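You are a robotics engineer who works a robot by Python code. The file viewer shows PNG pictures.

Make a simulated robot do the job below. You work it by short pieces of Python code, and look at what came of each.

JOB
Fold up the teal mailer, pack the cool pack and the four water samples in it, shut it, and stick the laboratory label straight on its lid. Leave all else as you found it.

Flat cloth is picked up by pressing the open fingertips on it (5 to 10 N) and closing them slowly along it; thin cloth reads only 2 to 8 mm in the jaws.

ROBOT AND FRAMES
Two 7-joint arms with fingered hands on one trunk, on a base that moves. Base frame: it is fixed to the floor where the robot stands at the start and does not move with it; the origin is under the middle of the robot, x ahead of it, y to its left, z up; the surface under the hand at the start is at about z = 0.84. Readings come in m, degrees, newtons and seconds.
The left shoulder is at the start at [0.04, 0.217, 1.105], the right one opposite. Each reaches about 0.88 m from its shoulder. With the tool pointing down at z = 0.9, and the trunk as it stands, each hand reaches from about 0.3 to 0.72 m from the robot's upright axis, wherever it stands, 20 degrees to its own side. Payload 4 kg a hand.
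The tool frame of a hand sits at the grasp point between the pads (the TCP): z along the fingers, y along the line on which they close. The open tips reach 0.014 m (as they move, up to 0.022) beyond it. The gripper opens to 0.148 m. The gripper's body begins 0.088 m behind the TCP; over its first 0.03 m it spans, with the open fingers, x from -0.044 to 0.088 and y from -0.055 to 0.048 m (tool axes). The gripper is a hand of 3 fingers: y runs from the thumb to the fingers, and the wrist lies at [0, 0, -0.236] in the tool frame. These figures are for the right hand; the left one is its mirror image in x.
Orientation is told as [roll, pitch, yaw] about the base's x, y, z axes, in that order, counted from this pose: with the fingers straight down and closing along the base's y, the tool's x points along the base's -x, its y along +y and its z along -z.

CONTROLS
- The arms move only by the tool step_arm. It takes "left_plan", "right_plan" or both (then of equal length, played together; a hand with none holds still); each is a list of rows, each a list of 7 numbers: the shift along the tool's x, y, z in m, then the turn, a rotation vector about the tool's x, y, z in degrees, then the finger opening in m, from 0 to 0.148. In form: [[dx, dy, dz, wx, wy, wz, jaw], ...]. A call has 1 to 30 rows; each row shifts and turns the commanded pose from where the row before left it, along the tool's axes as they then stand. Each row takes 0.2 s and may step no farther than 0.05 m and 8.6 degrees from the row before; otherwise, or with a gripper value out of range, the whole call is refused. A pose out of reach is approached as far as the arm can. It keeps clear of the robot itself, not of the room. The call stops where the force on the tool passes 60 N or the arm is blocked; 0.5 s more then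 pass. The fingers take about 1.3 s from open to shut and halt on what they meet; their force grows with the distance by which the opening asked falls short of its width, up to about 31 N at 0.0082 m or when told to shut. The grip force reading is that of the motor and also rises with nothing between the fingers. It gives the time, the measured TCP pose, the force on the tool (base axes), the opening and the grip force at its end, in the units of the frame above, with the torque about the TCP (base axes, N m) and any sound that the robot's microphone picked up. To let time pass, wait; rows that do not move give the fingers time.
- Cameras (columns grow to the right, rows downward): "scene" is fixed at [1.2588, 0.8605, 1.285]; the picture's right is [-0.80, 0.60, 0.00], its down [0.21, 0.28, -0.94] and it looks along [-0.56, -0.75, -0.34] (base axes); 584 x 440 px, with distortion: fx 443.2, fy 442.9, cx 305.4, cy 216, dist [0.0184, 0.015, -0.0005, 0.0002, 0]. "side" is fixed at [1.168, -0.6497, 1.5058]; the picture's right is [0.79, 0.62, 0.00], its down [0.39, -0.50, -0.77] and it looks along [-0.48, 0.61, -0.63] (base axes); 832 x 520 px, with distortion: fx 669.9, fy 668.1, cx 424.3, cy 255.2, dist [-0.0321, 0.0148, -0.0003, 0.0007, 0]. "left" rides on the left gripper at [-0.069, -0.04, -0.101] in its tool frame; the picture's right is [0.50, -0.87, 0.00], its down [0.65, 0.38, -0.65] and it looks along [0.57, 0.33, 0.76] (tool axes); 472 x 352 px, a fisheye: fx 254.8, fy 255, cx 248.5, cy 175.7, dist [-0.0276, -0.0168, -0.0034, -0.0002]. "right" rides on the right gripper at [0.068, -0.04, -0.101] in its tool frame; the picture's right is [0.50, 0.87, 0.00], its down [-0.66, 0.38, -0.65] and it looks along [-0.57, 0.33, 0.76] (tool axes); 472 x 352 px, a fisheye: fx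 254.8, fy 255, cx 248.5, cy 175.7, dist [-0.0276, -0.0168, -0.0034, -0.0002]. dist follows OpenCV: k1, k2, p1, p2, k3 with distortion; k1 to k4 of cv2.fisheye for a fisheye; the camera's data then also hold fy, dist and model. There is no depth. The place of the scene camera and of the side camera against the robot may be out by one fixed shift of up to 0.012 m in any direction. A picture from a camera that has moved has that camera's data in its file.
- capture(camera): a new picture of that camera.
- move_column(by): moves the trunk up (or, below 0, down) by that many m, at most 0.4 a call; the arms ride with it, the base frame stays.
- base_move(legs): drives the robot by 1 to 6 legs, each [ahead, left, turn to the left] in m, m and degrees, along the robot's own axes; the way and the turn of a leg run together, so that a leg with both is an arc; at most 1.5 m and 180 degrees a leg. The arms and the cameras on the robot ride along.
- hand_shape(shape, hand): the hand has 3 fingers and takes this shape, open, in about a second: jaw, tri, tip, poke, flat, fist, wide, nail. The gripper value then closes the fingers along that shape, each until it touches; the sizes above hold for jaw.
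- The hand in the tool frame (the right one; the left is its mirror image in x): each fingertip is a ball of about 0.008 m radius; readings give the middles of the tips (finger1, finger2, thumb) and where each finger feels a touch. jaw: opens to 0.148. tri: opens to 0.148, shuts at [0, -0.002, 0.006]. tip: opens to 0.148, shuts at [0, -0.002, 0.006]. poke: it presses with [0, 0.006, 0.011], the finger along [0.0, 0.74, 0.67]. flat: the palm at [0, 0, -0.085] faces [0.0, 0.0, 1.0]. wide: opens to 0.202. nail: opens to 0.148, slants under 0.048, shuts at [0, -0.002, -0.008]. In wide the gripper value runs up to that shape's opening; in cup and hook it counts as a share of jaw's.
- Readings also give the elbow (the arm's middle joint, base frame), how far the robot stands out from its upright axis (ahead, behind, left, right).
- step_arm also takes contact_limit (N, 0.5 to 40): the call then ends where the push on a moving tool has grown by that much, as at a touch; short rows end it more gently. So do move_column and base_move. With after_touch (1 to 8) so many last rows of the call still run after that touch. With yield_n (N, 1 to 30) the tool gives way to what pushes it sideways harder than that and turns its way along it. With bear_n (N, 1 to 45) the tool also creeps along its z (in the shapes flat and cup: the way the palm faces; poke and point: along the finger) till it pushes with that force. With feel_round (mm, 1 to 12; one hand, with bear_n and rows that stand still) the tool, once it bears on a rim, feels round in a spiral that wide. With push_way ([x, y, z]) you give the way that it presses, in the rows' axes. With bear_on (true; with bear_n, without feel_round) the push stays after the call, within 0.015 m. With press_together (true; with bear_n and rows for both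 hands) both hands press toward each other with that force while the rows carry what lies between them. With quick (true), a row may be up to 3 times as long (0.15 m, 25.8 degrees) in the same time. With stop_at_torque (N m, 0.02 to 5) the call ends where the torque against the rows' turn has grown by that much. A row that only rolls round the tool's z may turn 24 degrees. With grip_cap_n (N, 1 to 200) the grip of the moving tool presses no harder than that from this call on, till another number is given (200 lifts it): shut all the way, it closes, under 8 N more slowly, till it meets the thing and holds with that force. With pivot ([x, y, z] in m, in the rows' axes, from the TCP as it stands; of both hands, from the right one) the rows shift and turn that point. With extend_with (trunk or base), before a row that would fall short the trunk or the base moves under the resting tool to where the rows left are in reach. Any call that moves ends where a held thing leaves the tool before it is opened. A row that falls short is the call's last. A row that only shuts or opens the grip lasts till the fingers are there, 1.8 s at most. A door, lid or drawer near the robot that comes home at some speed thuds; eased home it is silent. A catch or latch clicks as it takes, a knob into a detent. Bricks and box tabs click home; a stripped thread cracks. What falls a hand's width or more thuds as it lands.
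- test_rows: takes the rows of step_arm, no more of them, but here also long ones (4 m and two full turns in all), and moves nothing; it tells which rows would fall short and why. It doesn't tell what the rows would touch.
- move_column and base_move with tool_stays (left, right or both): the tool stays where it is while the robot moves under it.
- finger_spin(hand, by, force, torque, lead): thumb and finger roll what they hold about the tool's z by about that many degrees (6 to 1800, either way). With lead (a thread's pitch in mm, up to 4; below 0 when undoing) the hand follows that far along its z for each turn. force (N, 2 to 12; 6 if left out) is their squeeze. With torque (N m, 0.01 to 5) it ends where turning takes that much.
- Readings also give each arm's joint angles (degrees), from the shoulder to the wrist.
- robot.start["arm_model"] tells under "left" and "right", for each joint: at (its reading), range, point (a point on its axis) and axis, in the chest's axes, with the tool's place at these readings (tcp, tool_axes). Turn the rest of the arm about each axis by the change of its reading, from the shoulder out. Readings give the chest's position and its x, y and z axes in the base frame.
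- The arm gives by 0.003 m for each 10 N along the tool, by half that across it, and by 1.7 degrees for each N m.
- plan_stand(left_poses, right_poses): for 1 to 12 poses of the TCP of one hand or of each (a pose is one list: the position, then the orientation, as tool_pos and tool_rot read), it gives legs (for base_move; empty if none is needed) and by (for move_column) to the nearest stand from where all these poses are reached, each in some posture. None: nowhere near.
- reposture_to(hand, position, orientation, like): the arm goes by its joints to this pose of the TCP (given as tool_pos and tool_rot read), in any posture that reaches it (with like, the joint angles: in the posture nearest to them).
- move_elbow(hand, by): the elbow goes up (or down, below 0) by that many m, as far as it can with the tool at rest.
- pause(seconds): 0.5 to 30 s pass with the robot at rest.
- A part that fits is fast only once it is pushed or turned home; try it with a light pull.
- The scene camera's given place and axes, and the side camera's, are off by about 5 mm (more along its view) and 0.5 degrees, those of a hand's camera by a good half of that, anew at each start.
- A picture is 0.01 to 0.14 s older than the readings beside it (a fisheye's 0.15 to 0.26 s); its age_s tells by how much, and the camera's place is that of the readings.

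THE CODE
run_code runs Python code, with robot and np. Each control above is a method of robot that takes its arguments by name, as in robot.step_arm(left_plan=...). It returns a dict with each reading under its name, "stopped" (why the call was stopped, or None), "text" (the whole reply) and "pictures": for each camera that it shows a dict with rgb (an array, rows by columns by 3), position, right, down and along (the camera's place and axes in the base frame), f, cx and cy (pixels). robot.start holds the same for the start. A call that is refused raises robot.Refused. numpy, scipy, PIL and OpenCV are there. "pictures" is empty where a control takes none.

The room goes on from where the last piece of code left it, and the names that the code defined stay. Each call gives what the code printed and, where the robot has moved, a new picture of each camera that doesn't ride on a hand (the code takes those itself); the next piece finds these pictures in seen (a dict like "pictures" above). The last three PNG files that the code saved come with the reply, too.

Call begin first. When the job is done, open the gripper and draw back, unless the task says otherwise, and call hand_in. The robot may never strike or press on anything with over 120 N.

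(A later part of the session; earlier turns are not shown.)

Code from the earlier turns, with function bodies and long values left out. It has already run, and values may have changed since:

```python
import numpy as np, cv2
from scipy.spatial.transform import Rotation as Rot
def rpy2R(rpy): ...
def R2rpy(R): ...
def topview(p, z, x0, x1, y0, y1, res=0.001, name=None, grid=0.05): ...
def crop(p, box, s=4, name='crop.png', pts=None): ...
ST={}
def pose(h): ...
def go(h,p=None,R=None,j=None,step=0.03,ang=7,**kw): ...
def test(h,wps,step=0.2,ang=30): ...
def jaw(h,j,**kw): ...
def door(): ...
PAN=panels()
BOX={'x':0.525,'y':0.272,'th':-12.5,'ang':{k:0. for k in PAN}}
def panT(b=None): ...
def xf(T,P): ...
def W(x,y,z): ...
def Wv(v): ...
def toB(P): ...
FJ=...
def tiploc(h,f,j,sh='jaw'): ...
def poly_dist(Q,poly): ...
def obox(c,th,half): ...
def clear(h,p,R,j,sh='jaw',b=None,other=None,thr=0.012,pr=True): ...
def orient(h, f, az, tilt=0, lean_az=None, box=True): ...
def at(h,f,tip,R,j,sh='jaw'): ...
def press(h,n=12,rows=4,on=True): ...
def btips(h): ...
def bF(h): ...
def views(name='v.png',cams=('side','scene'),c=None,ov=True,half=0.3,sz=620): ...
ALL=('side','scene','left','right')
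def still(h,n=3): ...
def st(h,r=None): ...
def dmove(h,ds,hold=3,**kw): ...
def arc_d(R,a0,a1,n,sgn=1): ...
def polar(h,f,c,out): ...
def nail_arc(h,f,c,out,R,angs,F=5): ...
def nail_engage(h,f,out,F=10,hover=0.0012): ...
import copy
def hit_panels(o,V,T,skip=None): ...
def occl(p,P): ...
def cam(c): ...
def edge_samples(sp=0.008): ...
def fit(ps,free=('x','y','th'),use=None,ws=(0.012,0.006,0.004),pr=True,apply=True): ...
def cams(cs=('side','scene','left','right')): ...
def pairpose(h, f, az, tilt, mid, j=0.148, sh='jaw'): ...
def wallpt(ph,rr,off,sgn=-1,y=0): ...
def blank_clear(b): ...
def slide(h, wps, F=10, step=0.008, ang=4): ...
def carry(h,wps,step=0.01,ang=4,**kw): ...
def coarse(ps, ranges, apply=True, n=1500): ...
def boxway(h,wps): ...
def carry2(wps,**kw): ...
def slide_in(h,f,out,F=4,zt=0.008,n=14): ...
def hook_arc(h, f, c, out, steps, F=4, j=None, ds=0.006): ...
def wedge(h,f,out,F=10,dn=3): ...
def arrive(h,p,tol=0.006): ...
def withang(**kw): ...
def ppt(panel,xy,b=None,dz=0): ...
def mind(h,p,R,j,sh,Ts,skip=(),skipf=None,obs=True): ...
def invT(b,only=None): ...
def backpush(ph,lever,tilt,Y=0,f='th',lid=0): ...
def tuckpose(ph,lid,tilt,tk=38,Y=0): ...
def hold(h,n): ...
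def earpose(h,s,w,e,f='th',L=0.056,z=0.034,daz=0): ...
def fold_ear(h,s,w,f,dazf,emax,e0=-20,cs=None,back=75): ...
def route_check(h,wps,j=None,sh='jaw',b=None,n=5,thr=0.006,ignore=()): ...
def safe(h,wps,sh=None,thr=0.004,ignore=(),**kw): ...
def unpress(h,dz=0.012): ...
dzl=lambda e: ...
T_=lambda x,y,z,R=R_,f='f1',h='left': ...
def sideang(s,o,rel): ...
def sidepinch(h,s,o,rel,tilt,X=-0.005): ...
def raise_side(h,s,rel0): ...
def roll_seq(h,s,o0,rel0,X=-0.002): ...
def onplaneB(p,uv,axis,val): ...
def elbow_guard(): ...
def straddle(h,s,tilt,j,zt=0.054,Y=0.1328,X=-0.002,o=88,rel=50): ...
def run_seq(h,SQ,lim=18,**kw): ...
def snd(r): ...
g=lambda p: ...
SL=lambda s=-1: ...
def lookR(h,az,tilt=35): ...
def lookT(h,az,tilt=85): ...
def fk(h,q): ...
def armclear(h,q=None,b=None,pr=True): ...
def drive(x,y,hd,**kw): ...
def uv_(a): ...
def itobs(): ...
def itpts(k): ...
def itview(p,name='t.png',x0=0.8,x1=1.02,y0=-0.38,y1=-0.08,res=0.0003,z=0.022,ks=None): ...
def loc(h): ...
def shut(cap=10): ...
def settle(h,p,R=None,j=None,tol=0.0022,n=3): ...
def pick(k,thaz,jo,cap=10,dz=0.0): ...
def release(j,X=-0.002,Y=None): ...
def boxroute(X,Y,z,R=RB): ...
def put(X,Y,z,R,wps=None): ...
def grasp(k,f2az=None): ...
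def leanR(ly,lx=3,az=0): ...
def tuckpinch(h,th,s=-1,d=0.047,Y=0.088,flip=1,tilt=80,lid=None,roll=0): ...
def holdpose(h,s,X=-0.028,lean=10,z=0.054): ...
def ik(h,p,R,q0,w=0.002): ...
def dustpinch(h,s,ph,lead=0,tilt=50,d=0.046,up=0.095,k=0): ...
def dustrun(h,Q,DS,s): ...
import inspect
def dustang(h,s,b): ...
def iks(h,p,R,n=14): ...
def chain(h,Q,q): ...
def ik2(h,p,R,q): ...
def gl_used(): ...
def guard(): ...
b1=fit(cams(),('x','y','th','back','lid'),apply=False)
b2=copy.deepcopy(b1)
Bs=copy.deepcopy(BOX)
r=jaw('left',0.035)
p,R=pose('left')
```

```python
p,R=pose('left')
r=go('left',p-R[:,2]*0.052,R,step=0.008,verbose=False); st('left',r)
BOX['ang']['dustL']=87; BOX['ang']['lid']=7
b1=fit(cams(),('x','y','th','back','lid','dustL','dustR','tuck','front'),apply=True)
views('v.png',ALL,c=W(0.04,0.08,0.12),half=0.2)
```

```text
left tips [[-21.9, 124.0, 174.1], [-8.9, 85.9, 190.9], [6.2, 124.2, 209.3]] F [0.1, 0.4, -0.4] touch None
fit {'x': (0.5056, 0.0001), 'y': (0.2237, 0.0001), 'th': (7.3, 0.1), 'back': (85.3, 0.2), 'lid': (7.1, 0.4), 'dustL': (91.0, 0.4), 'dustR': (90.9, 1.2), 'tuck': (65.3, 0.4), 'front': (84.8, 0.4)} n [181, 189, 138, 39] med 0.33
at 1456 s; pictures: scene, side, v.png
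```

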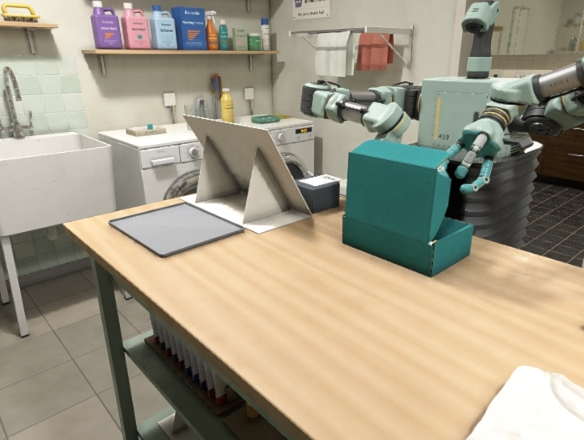

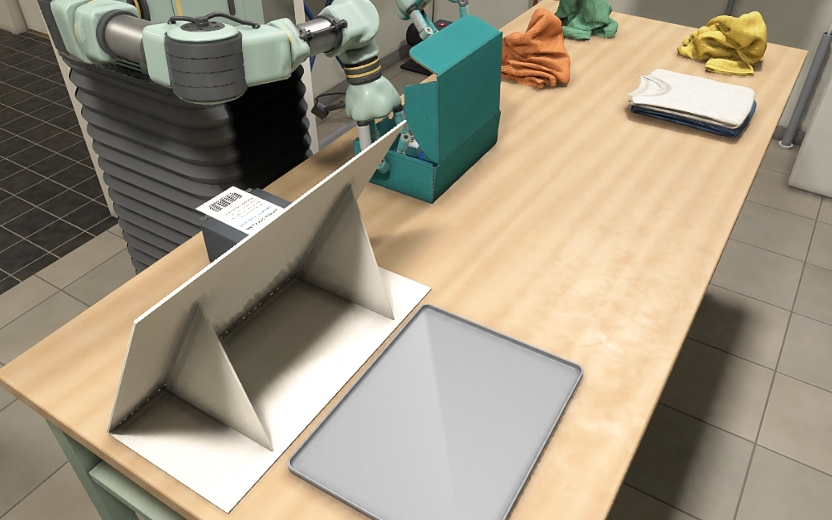

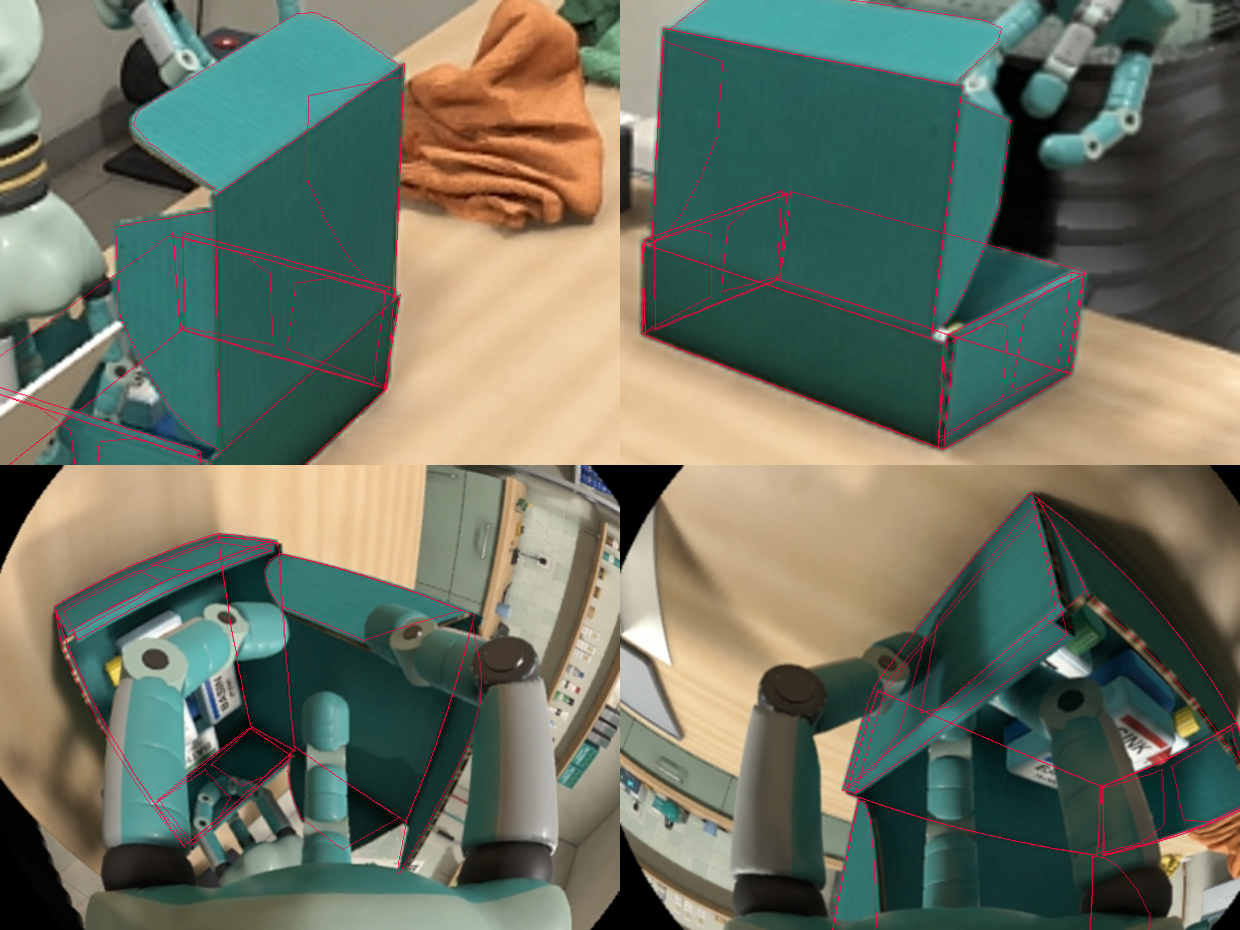

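```python
guard()
def orz(h,f,zd,fd):
    zd=np.array(zd,float); zd/=np.linalg.norm(zd); fd=np.array(fd,float); fd-=zd*(fd@zd); fd/=np.linalg.norm(fd)
    u=np.array(tiploc(h,f,0.1),float); u[2]=0; u/=np.linalg.norm(u)
    A=np.stack([u,np.cross([0,0,1.],u),[0,0,1.]],1); B=np.stack([fd,np.cross(zd,fd),zd],1)
    return B@A.T
print(tiploc('right','f1',0.07),tiploc('left','f2',0.0),FJ.keys(),FJ['jaw'])
def backstop(gap=0.0,Y=0.0,z=0.036,pitch=30,yaw=6):
    c_,s_=np.cos(np.radians(pitch)),np.sin(np.radians(pitch))
    R=orz('left','f2',Wv([-np.sin(np.radians(yaw))*c_,-np.cos(np.radians(yaw))*c_,-s_]),Wv([-1,0,0]))
    return W(0.081+0.045+gap,Y,z),R
def closepose(al,ta,a,j=0.07,back=90.5,gap=0.0,Y=0.0,lmin=-3):
    b=withang(back=back,lid=al-(back-90),tuck=ta); T=panT(b); 
    C=xf(T['lid'],[0.152+0.154,Y,0])[0]
    ar,tr=np.radians(al),np.radians(al+ta)
    t=Wv([-np.sin(tr),0,np.cos(tr)]); n=Wv([np.cos(tr),0,np.sin(tr)]); m=Wv([np.cos(ar),0,np.sin(ar)])
    P1=C+a*t+0.0095*n; r=np.linalg.norm(np.array(tiploc('right','f1',j))[:2])
    lam=max(lmin,al-np.degrees(np.arccos(np.clip((0.0095+gap-(P1-C)@m)/(1.5*r),-1,1))))
    l=np.radians(lam); R=orz('right','f1',Wv([np.sin(l),0,-np.cos(l)]),Wv([-1,0,0]))
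    return P1-R@np.array(tiploc('right','f1',j)),R,b,lam
print(PAN['lid'],PAN['tuck'][:3],PAN['dustL'])
CS=((2,66,0.036,85.5),(12,72,0.036,88),(22,76,0.036,90),(32,79,0.037,90.5),(42,84,0.038,90.5),(50,95,0.040,90.5),(56,103,0.041,90.5),(64,103,0.041,90.5),(70,103,0.039,90.5))
for al,ta,a,bk in CS:
    p,R,b,lam=closepose(al,ta,a,back=bk); tip=toB(ppt('tuck',[0.152+0.154+0.067,0],b))[0]
    print(al,ta,'lam',round(lam),np.round(p,3),np.round(R2rpy(R)),'tip',np.round(tip*1000),end=' '); clear('right',p,R,0.07,b=b,thr=0.015)
for g_ in (0,0.03):
    p,R=backstop(g_); print(np.round(p,3),np.round(R2rpy(R)),ik('left',p,R,ST['left_joint angles'])); clear('left',p,R,0.0,b=withang(back=90.5,lid=45),thr=0.02)
    for o in iks('left',p,R)[:4]: print('   ',o)
```

```text
[0.0372 0.0215 0.006 ] [0.0043 0.0025 0.006 ] dict_keys(['jaw', 'nail', 'wide']) {0.0: [(0.04, -0.037), (0.018, -0.009), (0.005, 0.006)], 0.03: [(0.055, -0.04), (0.034, -0.011), (0.023, 0.006)], 0.08: [(0.067, -0.047), (0.055, -0.013), (0.048, 0.006)], 0.148: [(0.068, -0.047), (0.081, -0.014), (0.082, 0.006)]}
('back', array([0.152, 0.   ]), (0, -1), array([[ 0.152 , -0.1115],
       [ 0.152 ,  0.1115],
       [ 0.306 ,  0.1115],
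       [ 0.306 , -0.1115]])) ('lid', array([0.306, 0.   ]), (0, -1)) ('lid', array([0.    , 0.1115]), (1, 0), array([[0.154 , 0.1115],
       [0.158 , 0.126 ],
       [0.172 , 0.143 ],
       [0.196 , 0.161 ],
       [0.222 , 0.175 ],
       [0.276 , 0.175 ],
       [0.298 , 0.1115]]))
2 66 lam -3 [0.598 0.236 1.093] [ 2.  3. 37.] tip [ 18.   0. 253.]   clear tuck:-1(f1d)
12 72 lam -3 [0.563 0.231 1.081] [ 2.  3. 37.] tip [-17.  -0. 232.]   clear tuck:-1(f1d)
22 76 lam -3 [0.533 0.227 1.065] [ 2.  3. 37.] tip [-45.   0. 208.]   clear tuck:-1(f1d) other:40(f1m/f2p)
32 79 lam -3 [0.508 0.224 1.044] [ 2.  3. 37.] tip [-65.   0. 181.]   clear lid:8(f2d) tuck:-1(f1d) other:32(f1m/f2p)
42 84 lam -2 [0.488 0.222 1.018] [ 1.  2. 37.] tip [-79.   0. 149.]   clear lid:-1(f2d) tuck:-1(f1d) other:21(f2m/f2m)
50 95 lam 11 [0.477 0.22  0.999] [ -6. -10.  38.] tip [-78.  -0. 118.]   clear lid:-1(f2d) tuck:-1(f1d) other:3(f2p/f2m)
56 103 lam 19 [0.472 0.219 0.985] [-10. -16.  39.] tip [-73.  -0.  98.]   clear lid:-1(f2d) tuck:-1(f1d) other:-7(f2p/f2p)
64 103 lam 27 [0.463 0.218 0.968] [-14. -23.  40.] tip [-75.   0.  76.]   clear lid:-1(f2d) tuck:-1(f1d) other:-0(f2p/f2p)
70 103 lam 30 [0.46  0.218 0.956] [-16. -26.  41.] tip [-74.  -0.  60.]   clear front:6(f1d) lid:-1(f2d) tuck:-1(f1d) other:7(wrist/wrist)
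[0.631 0.24  0.875] [-55.  28.  19.] (array([  85.7,   19.1, -125.8,   31.2, -148.7,  -93.8,  132.5]), 0.019)
  clear back:-2(f2p) lid:3(f2p) beL:16(palm) sideL:14(palm) spL:16(palm) inL:16(palm) dustL:12(palm) table:13(f1p)
    (29.0, [83, 21, -112, 31, -39, 94, -100])
    (29.0, [82, 21, -108, 31, -42, 94, -99])
    (29.0, [82, 21, -109, 31, -41, 94, -99])
    (29.0, [77, 22, -85, 31, -66, 98, -94])
[0.66  0.244 0.875] [-55.  28.  19.] (array([  81. ,   11.9, -122.3,   11.2, -145.7, -105.4,  139.2]), 1.262)
  clear table:13(f1p)
at 1456 s; pictures: none, as the robot has not moved
```

```python
Bs=copy.deepcopy(BOX)
BOX.update(x=0.478,y=0.195,th=10)
for g_ in (0,0.03):
    p,R=backstop(g_,Y=0.01,z=0.04); print(np.round(p,3),np.round(R2rpy(R)),iks('left',p,R)[:2])
q=np.array(ST['right_joint angles'])
for al,ta,a,bk in CS:
    p,R,b,lam=closepose(al,ta,a,back=bk,Y=0.01); q,e=ik2('right',p,R,q); print(al,np.round(q),e,np.round(p-0.236*R[:,2],2))
BOX.update(Bs)
pL,RL=pose('left')
p,R=backstop(0.0,Y=0.01,z=0.04)
test('left',[(pL+[0.01,0.08,0.02],RL),(np.array([0.56,0.44,1.0]),R),(np.array([0.62,0.40,0.93]),R),(p+[-0.02,-0.03,0],R)])
```

```text
[0.6   0.227 0.879] [-55.  28.  22.] [(55.0, [73, 32, -80, 57, -66, 81, -75]), (54.0, [78, 32, -92, 58, -53, 76, -79])]
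[0.63  0.232 0.879] [-55.  28.  22.] [(40.0, [78, 26, -90, 42, -57, 87, -86]), (40.0, [72, 25, -71, 42, -77, 93, -83])]
2 [ 111.  -20.  -91.   18. -125.  136.   47.] 0.765 [0.58 0.22 1.33]
12 [ 111.  -12.  -92.   42. -115.  129.   66.] 0.0 [0.55 0.22 1.32]
22 [ 111.   -6.  -92.   58. -110.  122.   81.] 0.0 [0.52 0.21 1.3 ]
32 [ 110.   -3.  -92.   69. -106.  117.   91.] 0.0 [0.49 0.21 1.28]
42 [ 108.   -1.  -93.   78. -105.  111.  100.] 0.0 [0.47 0.2  1.25]
50 [ 109.    1.  -94.   95. -115.  103.  119.] 0.0 [0.4  0.19 1.23]
56 [ 110.    1.  -96.  104. -122.  100.  130.] 0.0 [0.37 0.19 1.21]
64 [ 110.   -0.  -99.  112. -132.  100.  140.] 0.0 [0.33 0.18 1.18]
70 [ 109.   -2. -101.  115. -137.  101.  145.] 0.0 [0.31 0.18 1.16]
left test: left hand would fall short: row 6, 7 (row 6: the arm is stretched; short by 0.089 m and 0.0 degrees; another posture of the arm reaches the last pose; with extend_with the robot looks for a place from which the rows are in reach)
left fingertips at the last pose, as now bent (base frame): [[0.621, 0.226, 0.856], [0.584, 0.214, 0.877], [0.624, 0.204, 0.895]]
at 1456 s; pictures: scene, side
```

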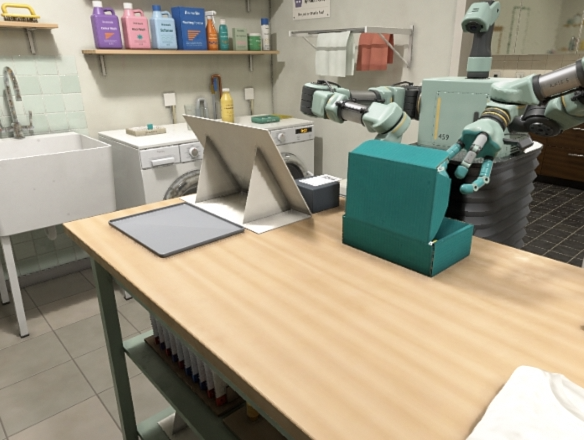

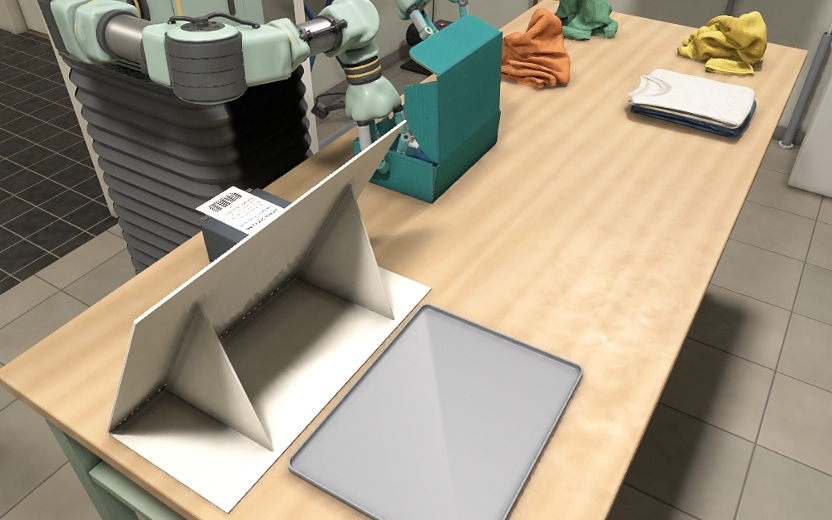

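```python
guard()
pL,RL=pose('left'); pb,Rb=backstop(0.0,Y=0.01,z=0.04)
wl=[(pL+[0.005,0.07,0.015],RL,0.035),(np.array([0.53,0.47,1.0]),Rb,0.0)]
test('left',[(w[0],w[1]) for w in wl])
safe('left',wl); st('left'); armclear('left'); print(door(),ST['left_joint angles'])
unpress('right',0.001); st('right')
r=carry('right',[(0.478,0.195,10)],verbose=False); st('right',r)
b1=fit(cams(),('x','y','th','back','lid','tuck','front'),apply=True)
views('v.png',ALL,c=W(0.02,0.0,0.12),half=0.25)
```

```text
left test: every row is in reach
left fingertips at the last pose, as now bent (base frame): [[0.542, 0.477, 0.976], [0.505, 0.465, 0.997], [0.545, 0.455, 1.015]]
  route dustL:8(f2d)
left tips [[56.6, 235.8, 152.0], [48.0, 233.4, 156.2], [57.0, 231.9, 161.6]] F [0.2, 0.1, -0.4] touch None
  arm left {}
0.153 [95.7, 45.8, -111.9, 35.5, -61.6, 128.0, -118.1]
right tips [[-20.1, -109.3, 48.2], [-10.3, -108.7, 50.9], [-15.9, -128.2, 48.1]] F [1.4, -0.1, 1.0] touch None
right tips [[-19.4, -107.7, 49.0], [-10.6, -107.7, 51.4], [-15.8, -126.3, 50.3]] F [1.9, 1.0, 0.7] touch [None, None, [-14.5, -123.1, 49.1]]
fit {'x': (0.4856, 0.0002), 'y': (0.1961, 0.0001), 'th': (5.0, 0.1), 'back': (85.6, 0.2), 'lid': (6.3, 0.4), 'tuck': (66.0, 0.3), 'front': (85.0, 0.6)} n [204, 223, 178, 40] med 0.52
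at 1470 s; pictures: scene, side, v.png
```

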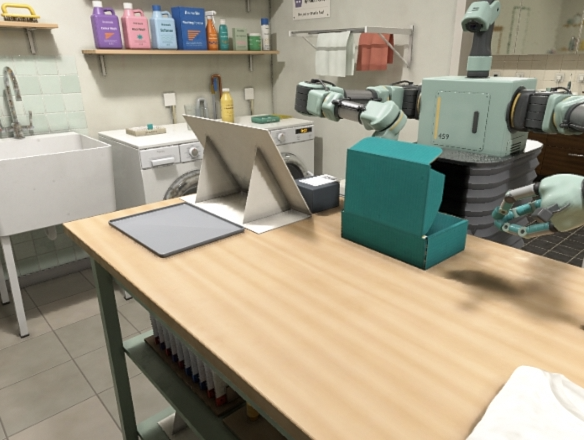

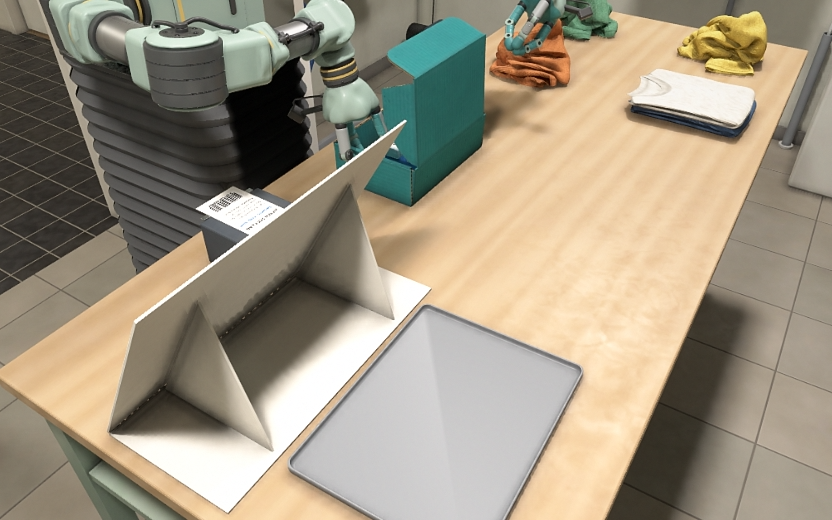

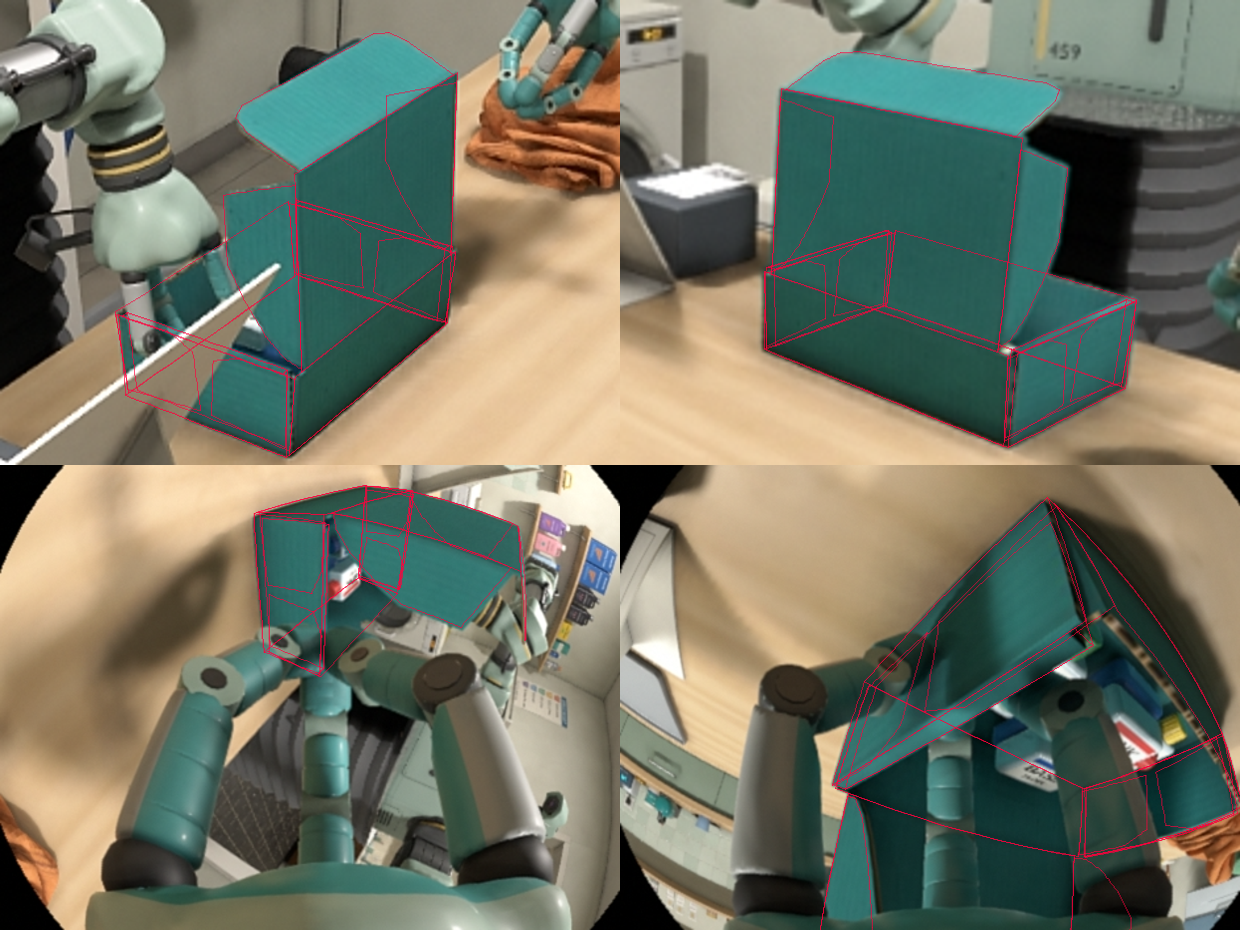

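```python
p,R=pose('right')
Rz=Rot.from_euler('z',6,degrees=True).as_matrix()
r=go('right',p,Rz@R,ang=2,verbose=False); st('right',r)
b1=fit(cams(),('x','y','th'),apply=True)
p,R=pose('right'); ph,Rh=holdpose('right',-1,X=toB(p)[0][0],lean=15,z=toB(p)[0][2])
r=jaw('right',0.022)
r=go('right',ph,Rh,ang=3,step=0.004,verbose=False); st('right',r)
r=go('right',ph-Rh[:,2]*0.13,Rh,step=0.012,verbose=False); st('right',r)
b1=fit(cams(),('x','y','th','back','lid','tuck','front'),apply=True)
views('v.png',ALL,c=W(0.02,0.0,0.12),half=0.25)
```

```text
right tips [[-18.0, -108.8, 47.4], [-7.8, -110.2, 51.0], [-10.8, -127.8, 49.4]] F [-0.3, -0.8, 1.0] touch [None, None, [-10.5, -124.0, 48.7]]
fit {'x': (0.4859, 0.0001), 'y': (0.1957, 0.0001), 'th': (5.3, 0.1)} n [208, 220, 142, 35] med 0.47
   right_touch [[0.0074, 0.001, 0.003], None, [-0.0015, -0.0112, 0.0048]]
right pos [0.4807, 0.0815, 0.8917] rot [0.3, -15.8, 18.0] F [0.5, -0.9, -0.4] w 0.019 g 0.1
right tips [[-20.2, -105.6, 46.9], [-4.1, -105.2, 50.8], [-14.0, -129.5, 48.7]] F [0.8, -0.8, -1.2] touch [[-20.9, -113.2, 46.4], [-3.7, -113.1, 50.0], [-14.5, -122.3, 47.9]]
right tips [[-56.4, -106.7, 171.3], [-38.5, -107.0, 175.1], [-49.5, -131.3, 172.6]] F [1.3, -0.0, -3.3] touch [[-81.6, -103.0, 188.9], [-33.1, -107.7, 185.8], [-48.2, -126.8, 170.4]]
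fit {'x': (0.4848, 0.001), 'y': (0.1896, 0.0007), 'th': (4.6, 0.3), 'back': (108.7, 1.4), 'lid': (-30.8, 1.9), 'tuck': (58.4, 2.3), 'front': (72.5, 1.0)} n [25, 14, 19] med 0.31
at 1487 s; pictures: scene, side, v.png
```

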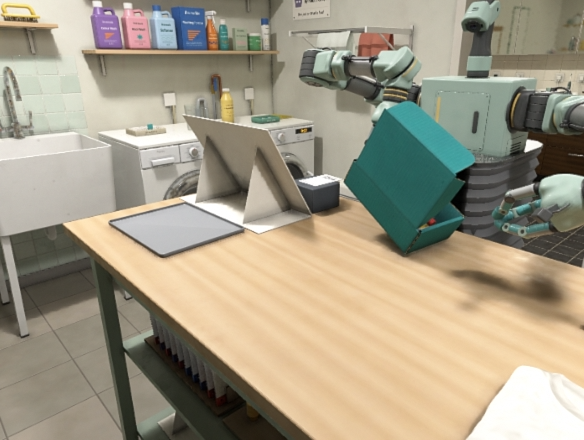

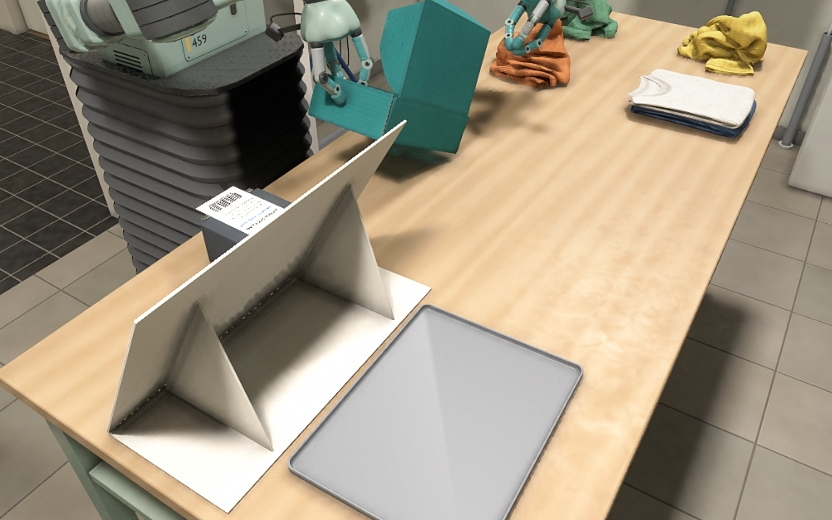

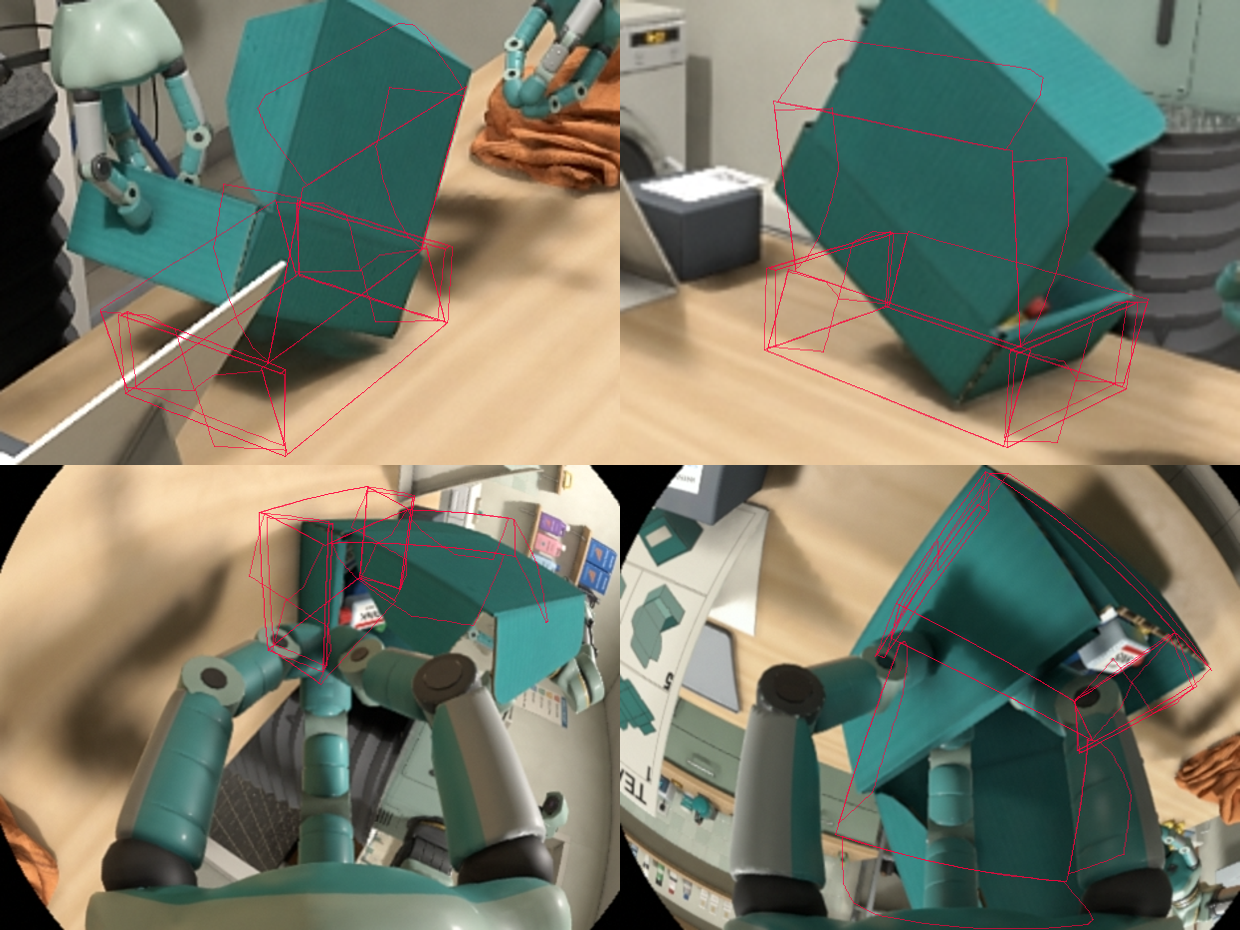

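```python
BOX.update(x=0.4859,y=0.1957,th=5.3); BOX['ang'].update(back=85.5,lid=6.3,tuck=66,front=85)
r=jaw('right',0.0,grip_cap_n=20); st('right',r)
p,R=pose('right')
r=go('right',ph-Rh[:,2]*0.06,Rh,step=0.004,verbose=False); st('right',r)
views('v.png',ALL,c=W(0.02,0.0,0.12),half=0.25,ov=False)
```

```text
right_touch [[0.0212, 0.0056, -0.013], [-0.012, 0.004, 0.0007], [0.0009, -0.0179, 0.0106]]
right pos [0.4464, 0.0769, 1.0185] rot [-0.2, -14.9, 5.5] F [-0.4, 0.0, 0.1] w 0.0098 g 5.1
right tips [[-54.9, -109.9, 170.8], [-40.9, -108.3, 174.1], [-48.9, -137.5, 172.4]] F [-0.4, 0.0, 0.1] touch [[-74.1, -109.1, 186.2], [-38.5, -110.6, 181.5], [-48.4, -132.6, 168.7]]
right tips [[-35.2, -112.6, 104.3], [-25.6, -111.7, 107.0], [-30.9, -130.9, 105.4]] F [1.2, -1.6, 0.0] touch [None, None, [-30.6, -127.4, 103.7]]
at 1496 s; pictures: scene, side, v.png
```

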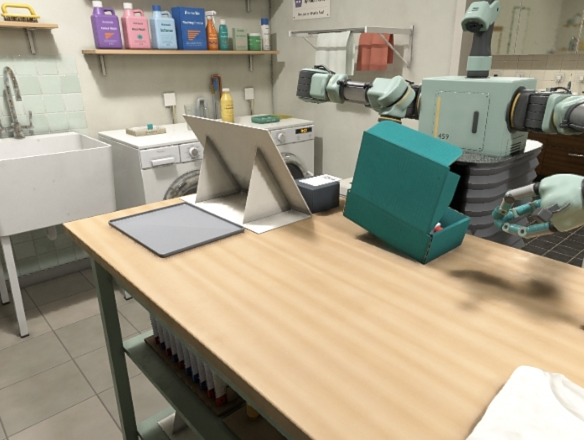

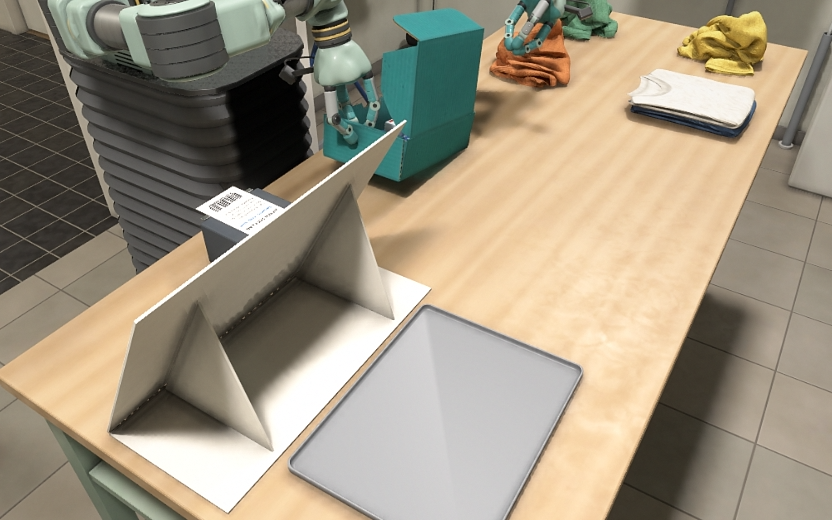

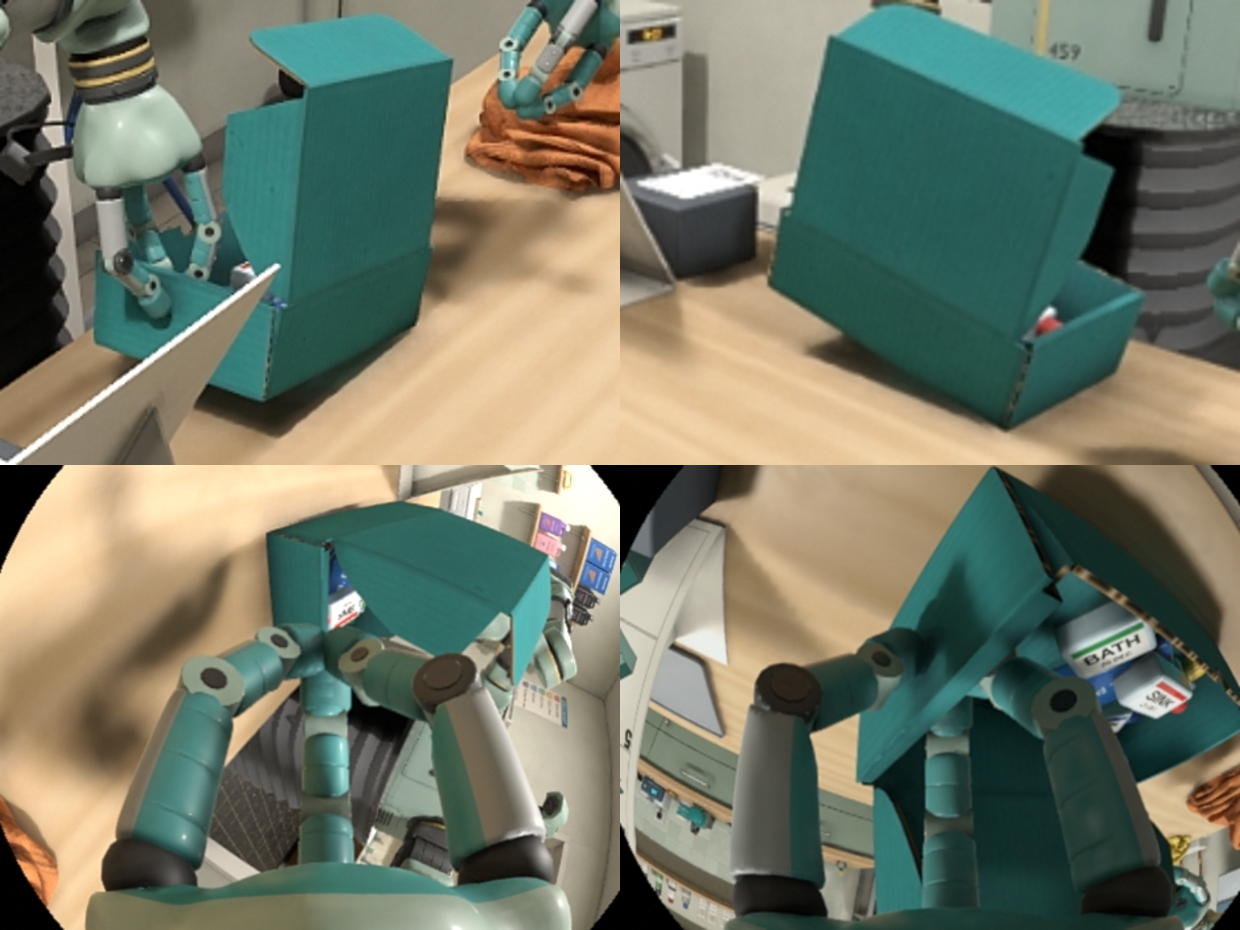

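```python
r=go('right',ph-Rh[:,2]*0.015,Rh,step=0.004,verbose=False); st('right',r)
r=go('right',ph+Rh[:,2]*0.003,Rh,step=0.002,verbose=False,contact_limit=4); st('right',r)
b1=fit(cams(),('x','y','th'),apply=True,ws=(0.02,0.012,0.006,0.004))
b1=fit(cams(),('x','y','th','back','lid','tuck','front'),apply=True)
views('v.png',ALL,c=W(0.02,0.0,0.12),half=0.25)
```

```text
right tips [[-21.4, -112.4, 62.5], [-11.8, -111.6, 65.3], [-17.7, -131.8, 62.8]] F [-1.2, -2.1, 0.8] touch [None, None, [-17.3, -127.4, 63.1]]
STOP: stopped in row 7 (right hand): the force on the tool changed by as much as was asked; the commanded pose now l
right tips [[-20.0, -113.4, 55.7], [-10.4, -112.6, 58.3], [-16.3, -132.8, 56.0]] F [-0.9, -2.8, 1.1] touch [None, None, [-16.1, -127.7, 55.9]]
fit {'x': (0.4759, 0.0001), 'y': (0.1928, 0.0001), 'th': (9.0, 0.1)} n [200, 219, 111, 63] med 0.45
fit {'x': (0.4759, 0.0002), 'y': (0.1928, 0.0001), 'th': (8.9, 0.1), 'back': (86.4, 0.3), 'lid': (4.7, 0.4), 'tuck': (65.9, 0.3), 'front': (86.0, 0.5)} n [202, 219, 113, 63] med 0.47
at 1511 s; pictures: scene, side, v.png
```

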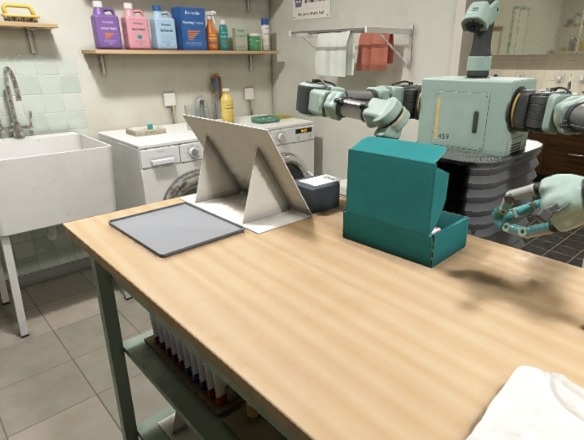

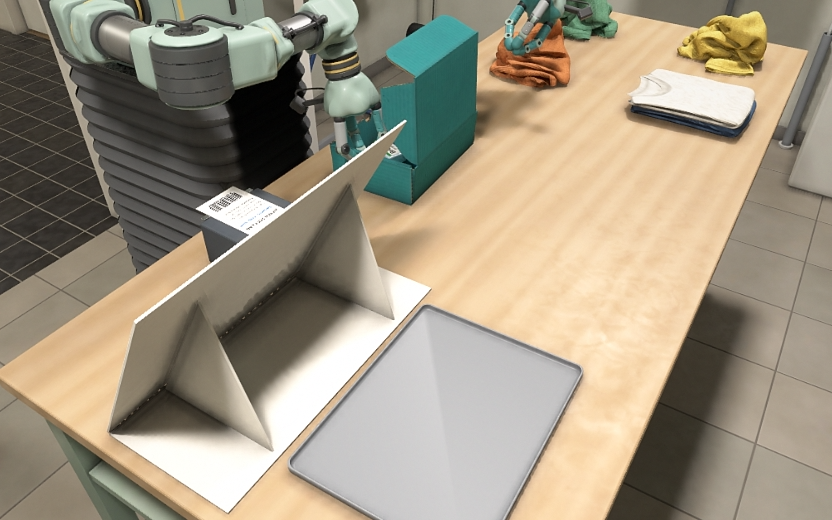

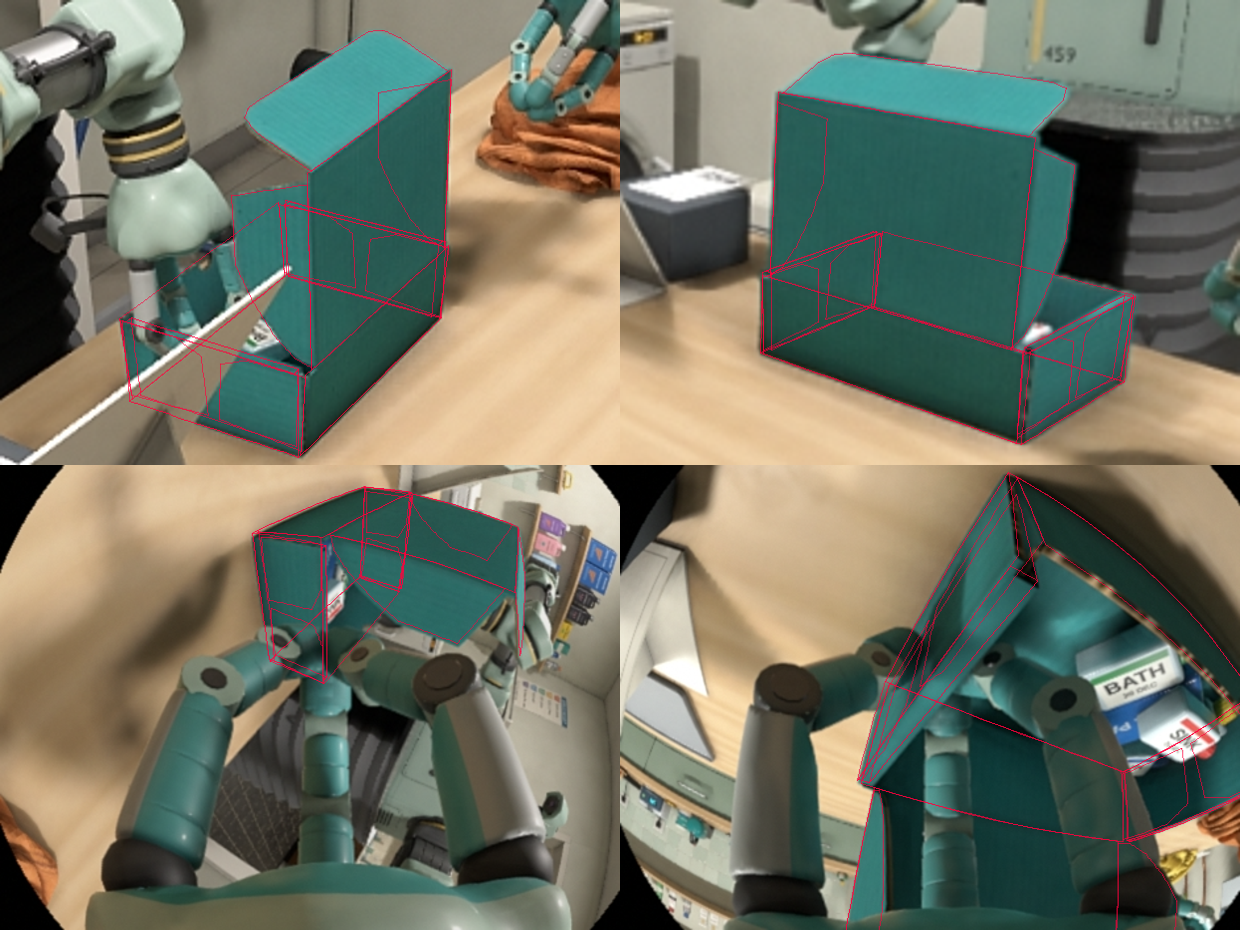

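```python
p,R=pose('right')
r=go('right',p+[0,0,-0.006],R,step=0.002,verbose=False); st('right',r)
r=jaw('right',0.036); st('right',r)
b1=fit(cams(),('x','y','th'),apply=True)
p,R=pose('right'); ph,Rh=holdpose('right',-1,X=-0.018,lean=15,z=toB(p)[0][2])
r=go('right',ph,Rh,ang=3,step=0.004,verbose=False); st('right',r)
r=go('right',ph-Rh[:,2]*0.02,Rh,step=0.005,verbose=False); st('right',r); print(ST['right_gripper_width'])
```

```text
right tips [[-16.8, -108.7, 54.0], [-7.2, -108.5, 56.7], [-14.3, -128.3, 54.4]] F [-0.4, -2.2, 10.4] touch [None, None, [-13.9, -123.9, 54.7]]
right pos [0.4789, 0.0821, 0.8999] rot [0.0, -15.0, 5.1] F [-0.6, -0.4, -1.1] w 0.0364 g 0.1
right tips [[-34.2, -95.3, 49.1], [10.0, -99.3, 61.9], [-15.0, -135.9, 54.8]] F [-0.7, -0.3, -1.1] touch None
fit {'x': (0.4759, 0.0001), 'y': (0.1927, 0.0001), 'th': (8.8, 0.1)} n [195, 221, 124, 65] med 0.46
right tips [[-40.1, -98.8, 44.3], [4.3, -99.1, 56.8], [-18.2, -138.0, 50.1]] F [0.4, 0.4, 0.5] touch None
right tips [[-42.6, -101.3, 67.5], [1.8, -101.7, 80.0], [-20.7, -140.6, 73.3]] F [0.3, 0.3, 0.1] touch None
0.036
at 1521 s; pictures: scene, side
```

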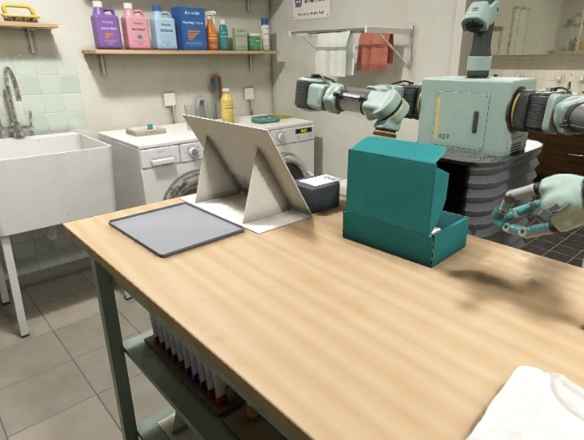

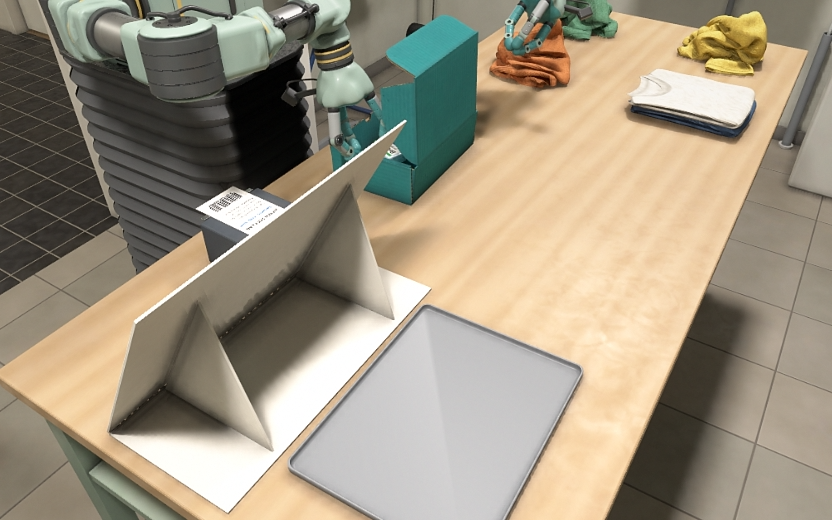

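```python
guard()
Rv=rpy2R([0,0,0]); Rv=orz('right','f2',Wv([0.15,0,-1]),Wv([0.3,1,0]))
pv=W(-0.055,0.05,0.14)
wps=[(ph-Rh[:,2]*0.10,Rh,0.036),(pv,Rv,0.09)]
test('right',[(w[0],w[1]) for w in wps])
safe('right',wps); st('right')
b1=fit(cams(),('x','y','th','back','lid','tuck','front','dustL','dustR'),apply=True)
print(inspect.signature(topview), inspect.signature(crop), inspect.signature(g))
pr=cam('right')
from PIL import Image
Image.fromarray(g(pr['rgb']) if False else (255*(pr['rgb']/255.)**0.7).astype(np.uint8)).resize((1180,880),Image.LANCZOS).save('r.png')
```

```text
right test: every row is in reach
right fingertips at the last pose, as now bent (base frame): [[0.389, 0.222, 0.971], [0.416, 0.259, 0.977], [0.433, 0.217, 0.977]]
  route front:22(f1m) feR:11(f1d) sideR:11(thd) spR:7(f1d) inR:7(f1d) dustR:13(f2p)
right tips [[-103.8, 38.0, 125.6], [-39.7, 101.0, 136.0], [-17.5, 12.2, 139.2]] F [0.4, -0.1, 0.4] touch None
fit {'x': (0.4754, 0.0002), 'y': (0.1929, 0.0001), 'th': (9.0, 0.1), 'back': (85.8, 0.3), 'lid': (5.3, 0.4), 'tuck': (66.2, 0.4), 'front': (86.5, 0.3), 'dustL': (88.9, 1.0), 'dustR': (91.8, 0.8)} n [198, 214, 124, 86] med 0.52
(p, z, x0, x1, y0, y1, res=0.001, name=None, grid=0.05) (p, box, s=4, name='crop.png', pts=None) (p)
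at 1530 s; pictures: scene, side, r.png
```

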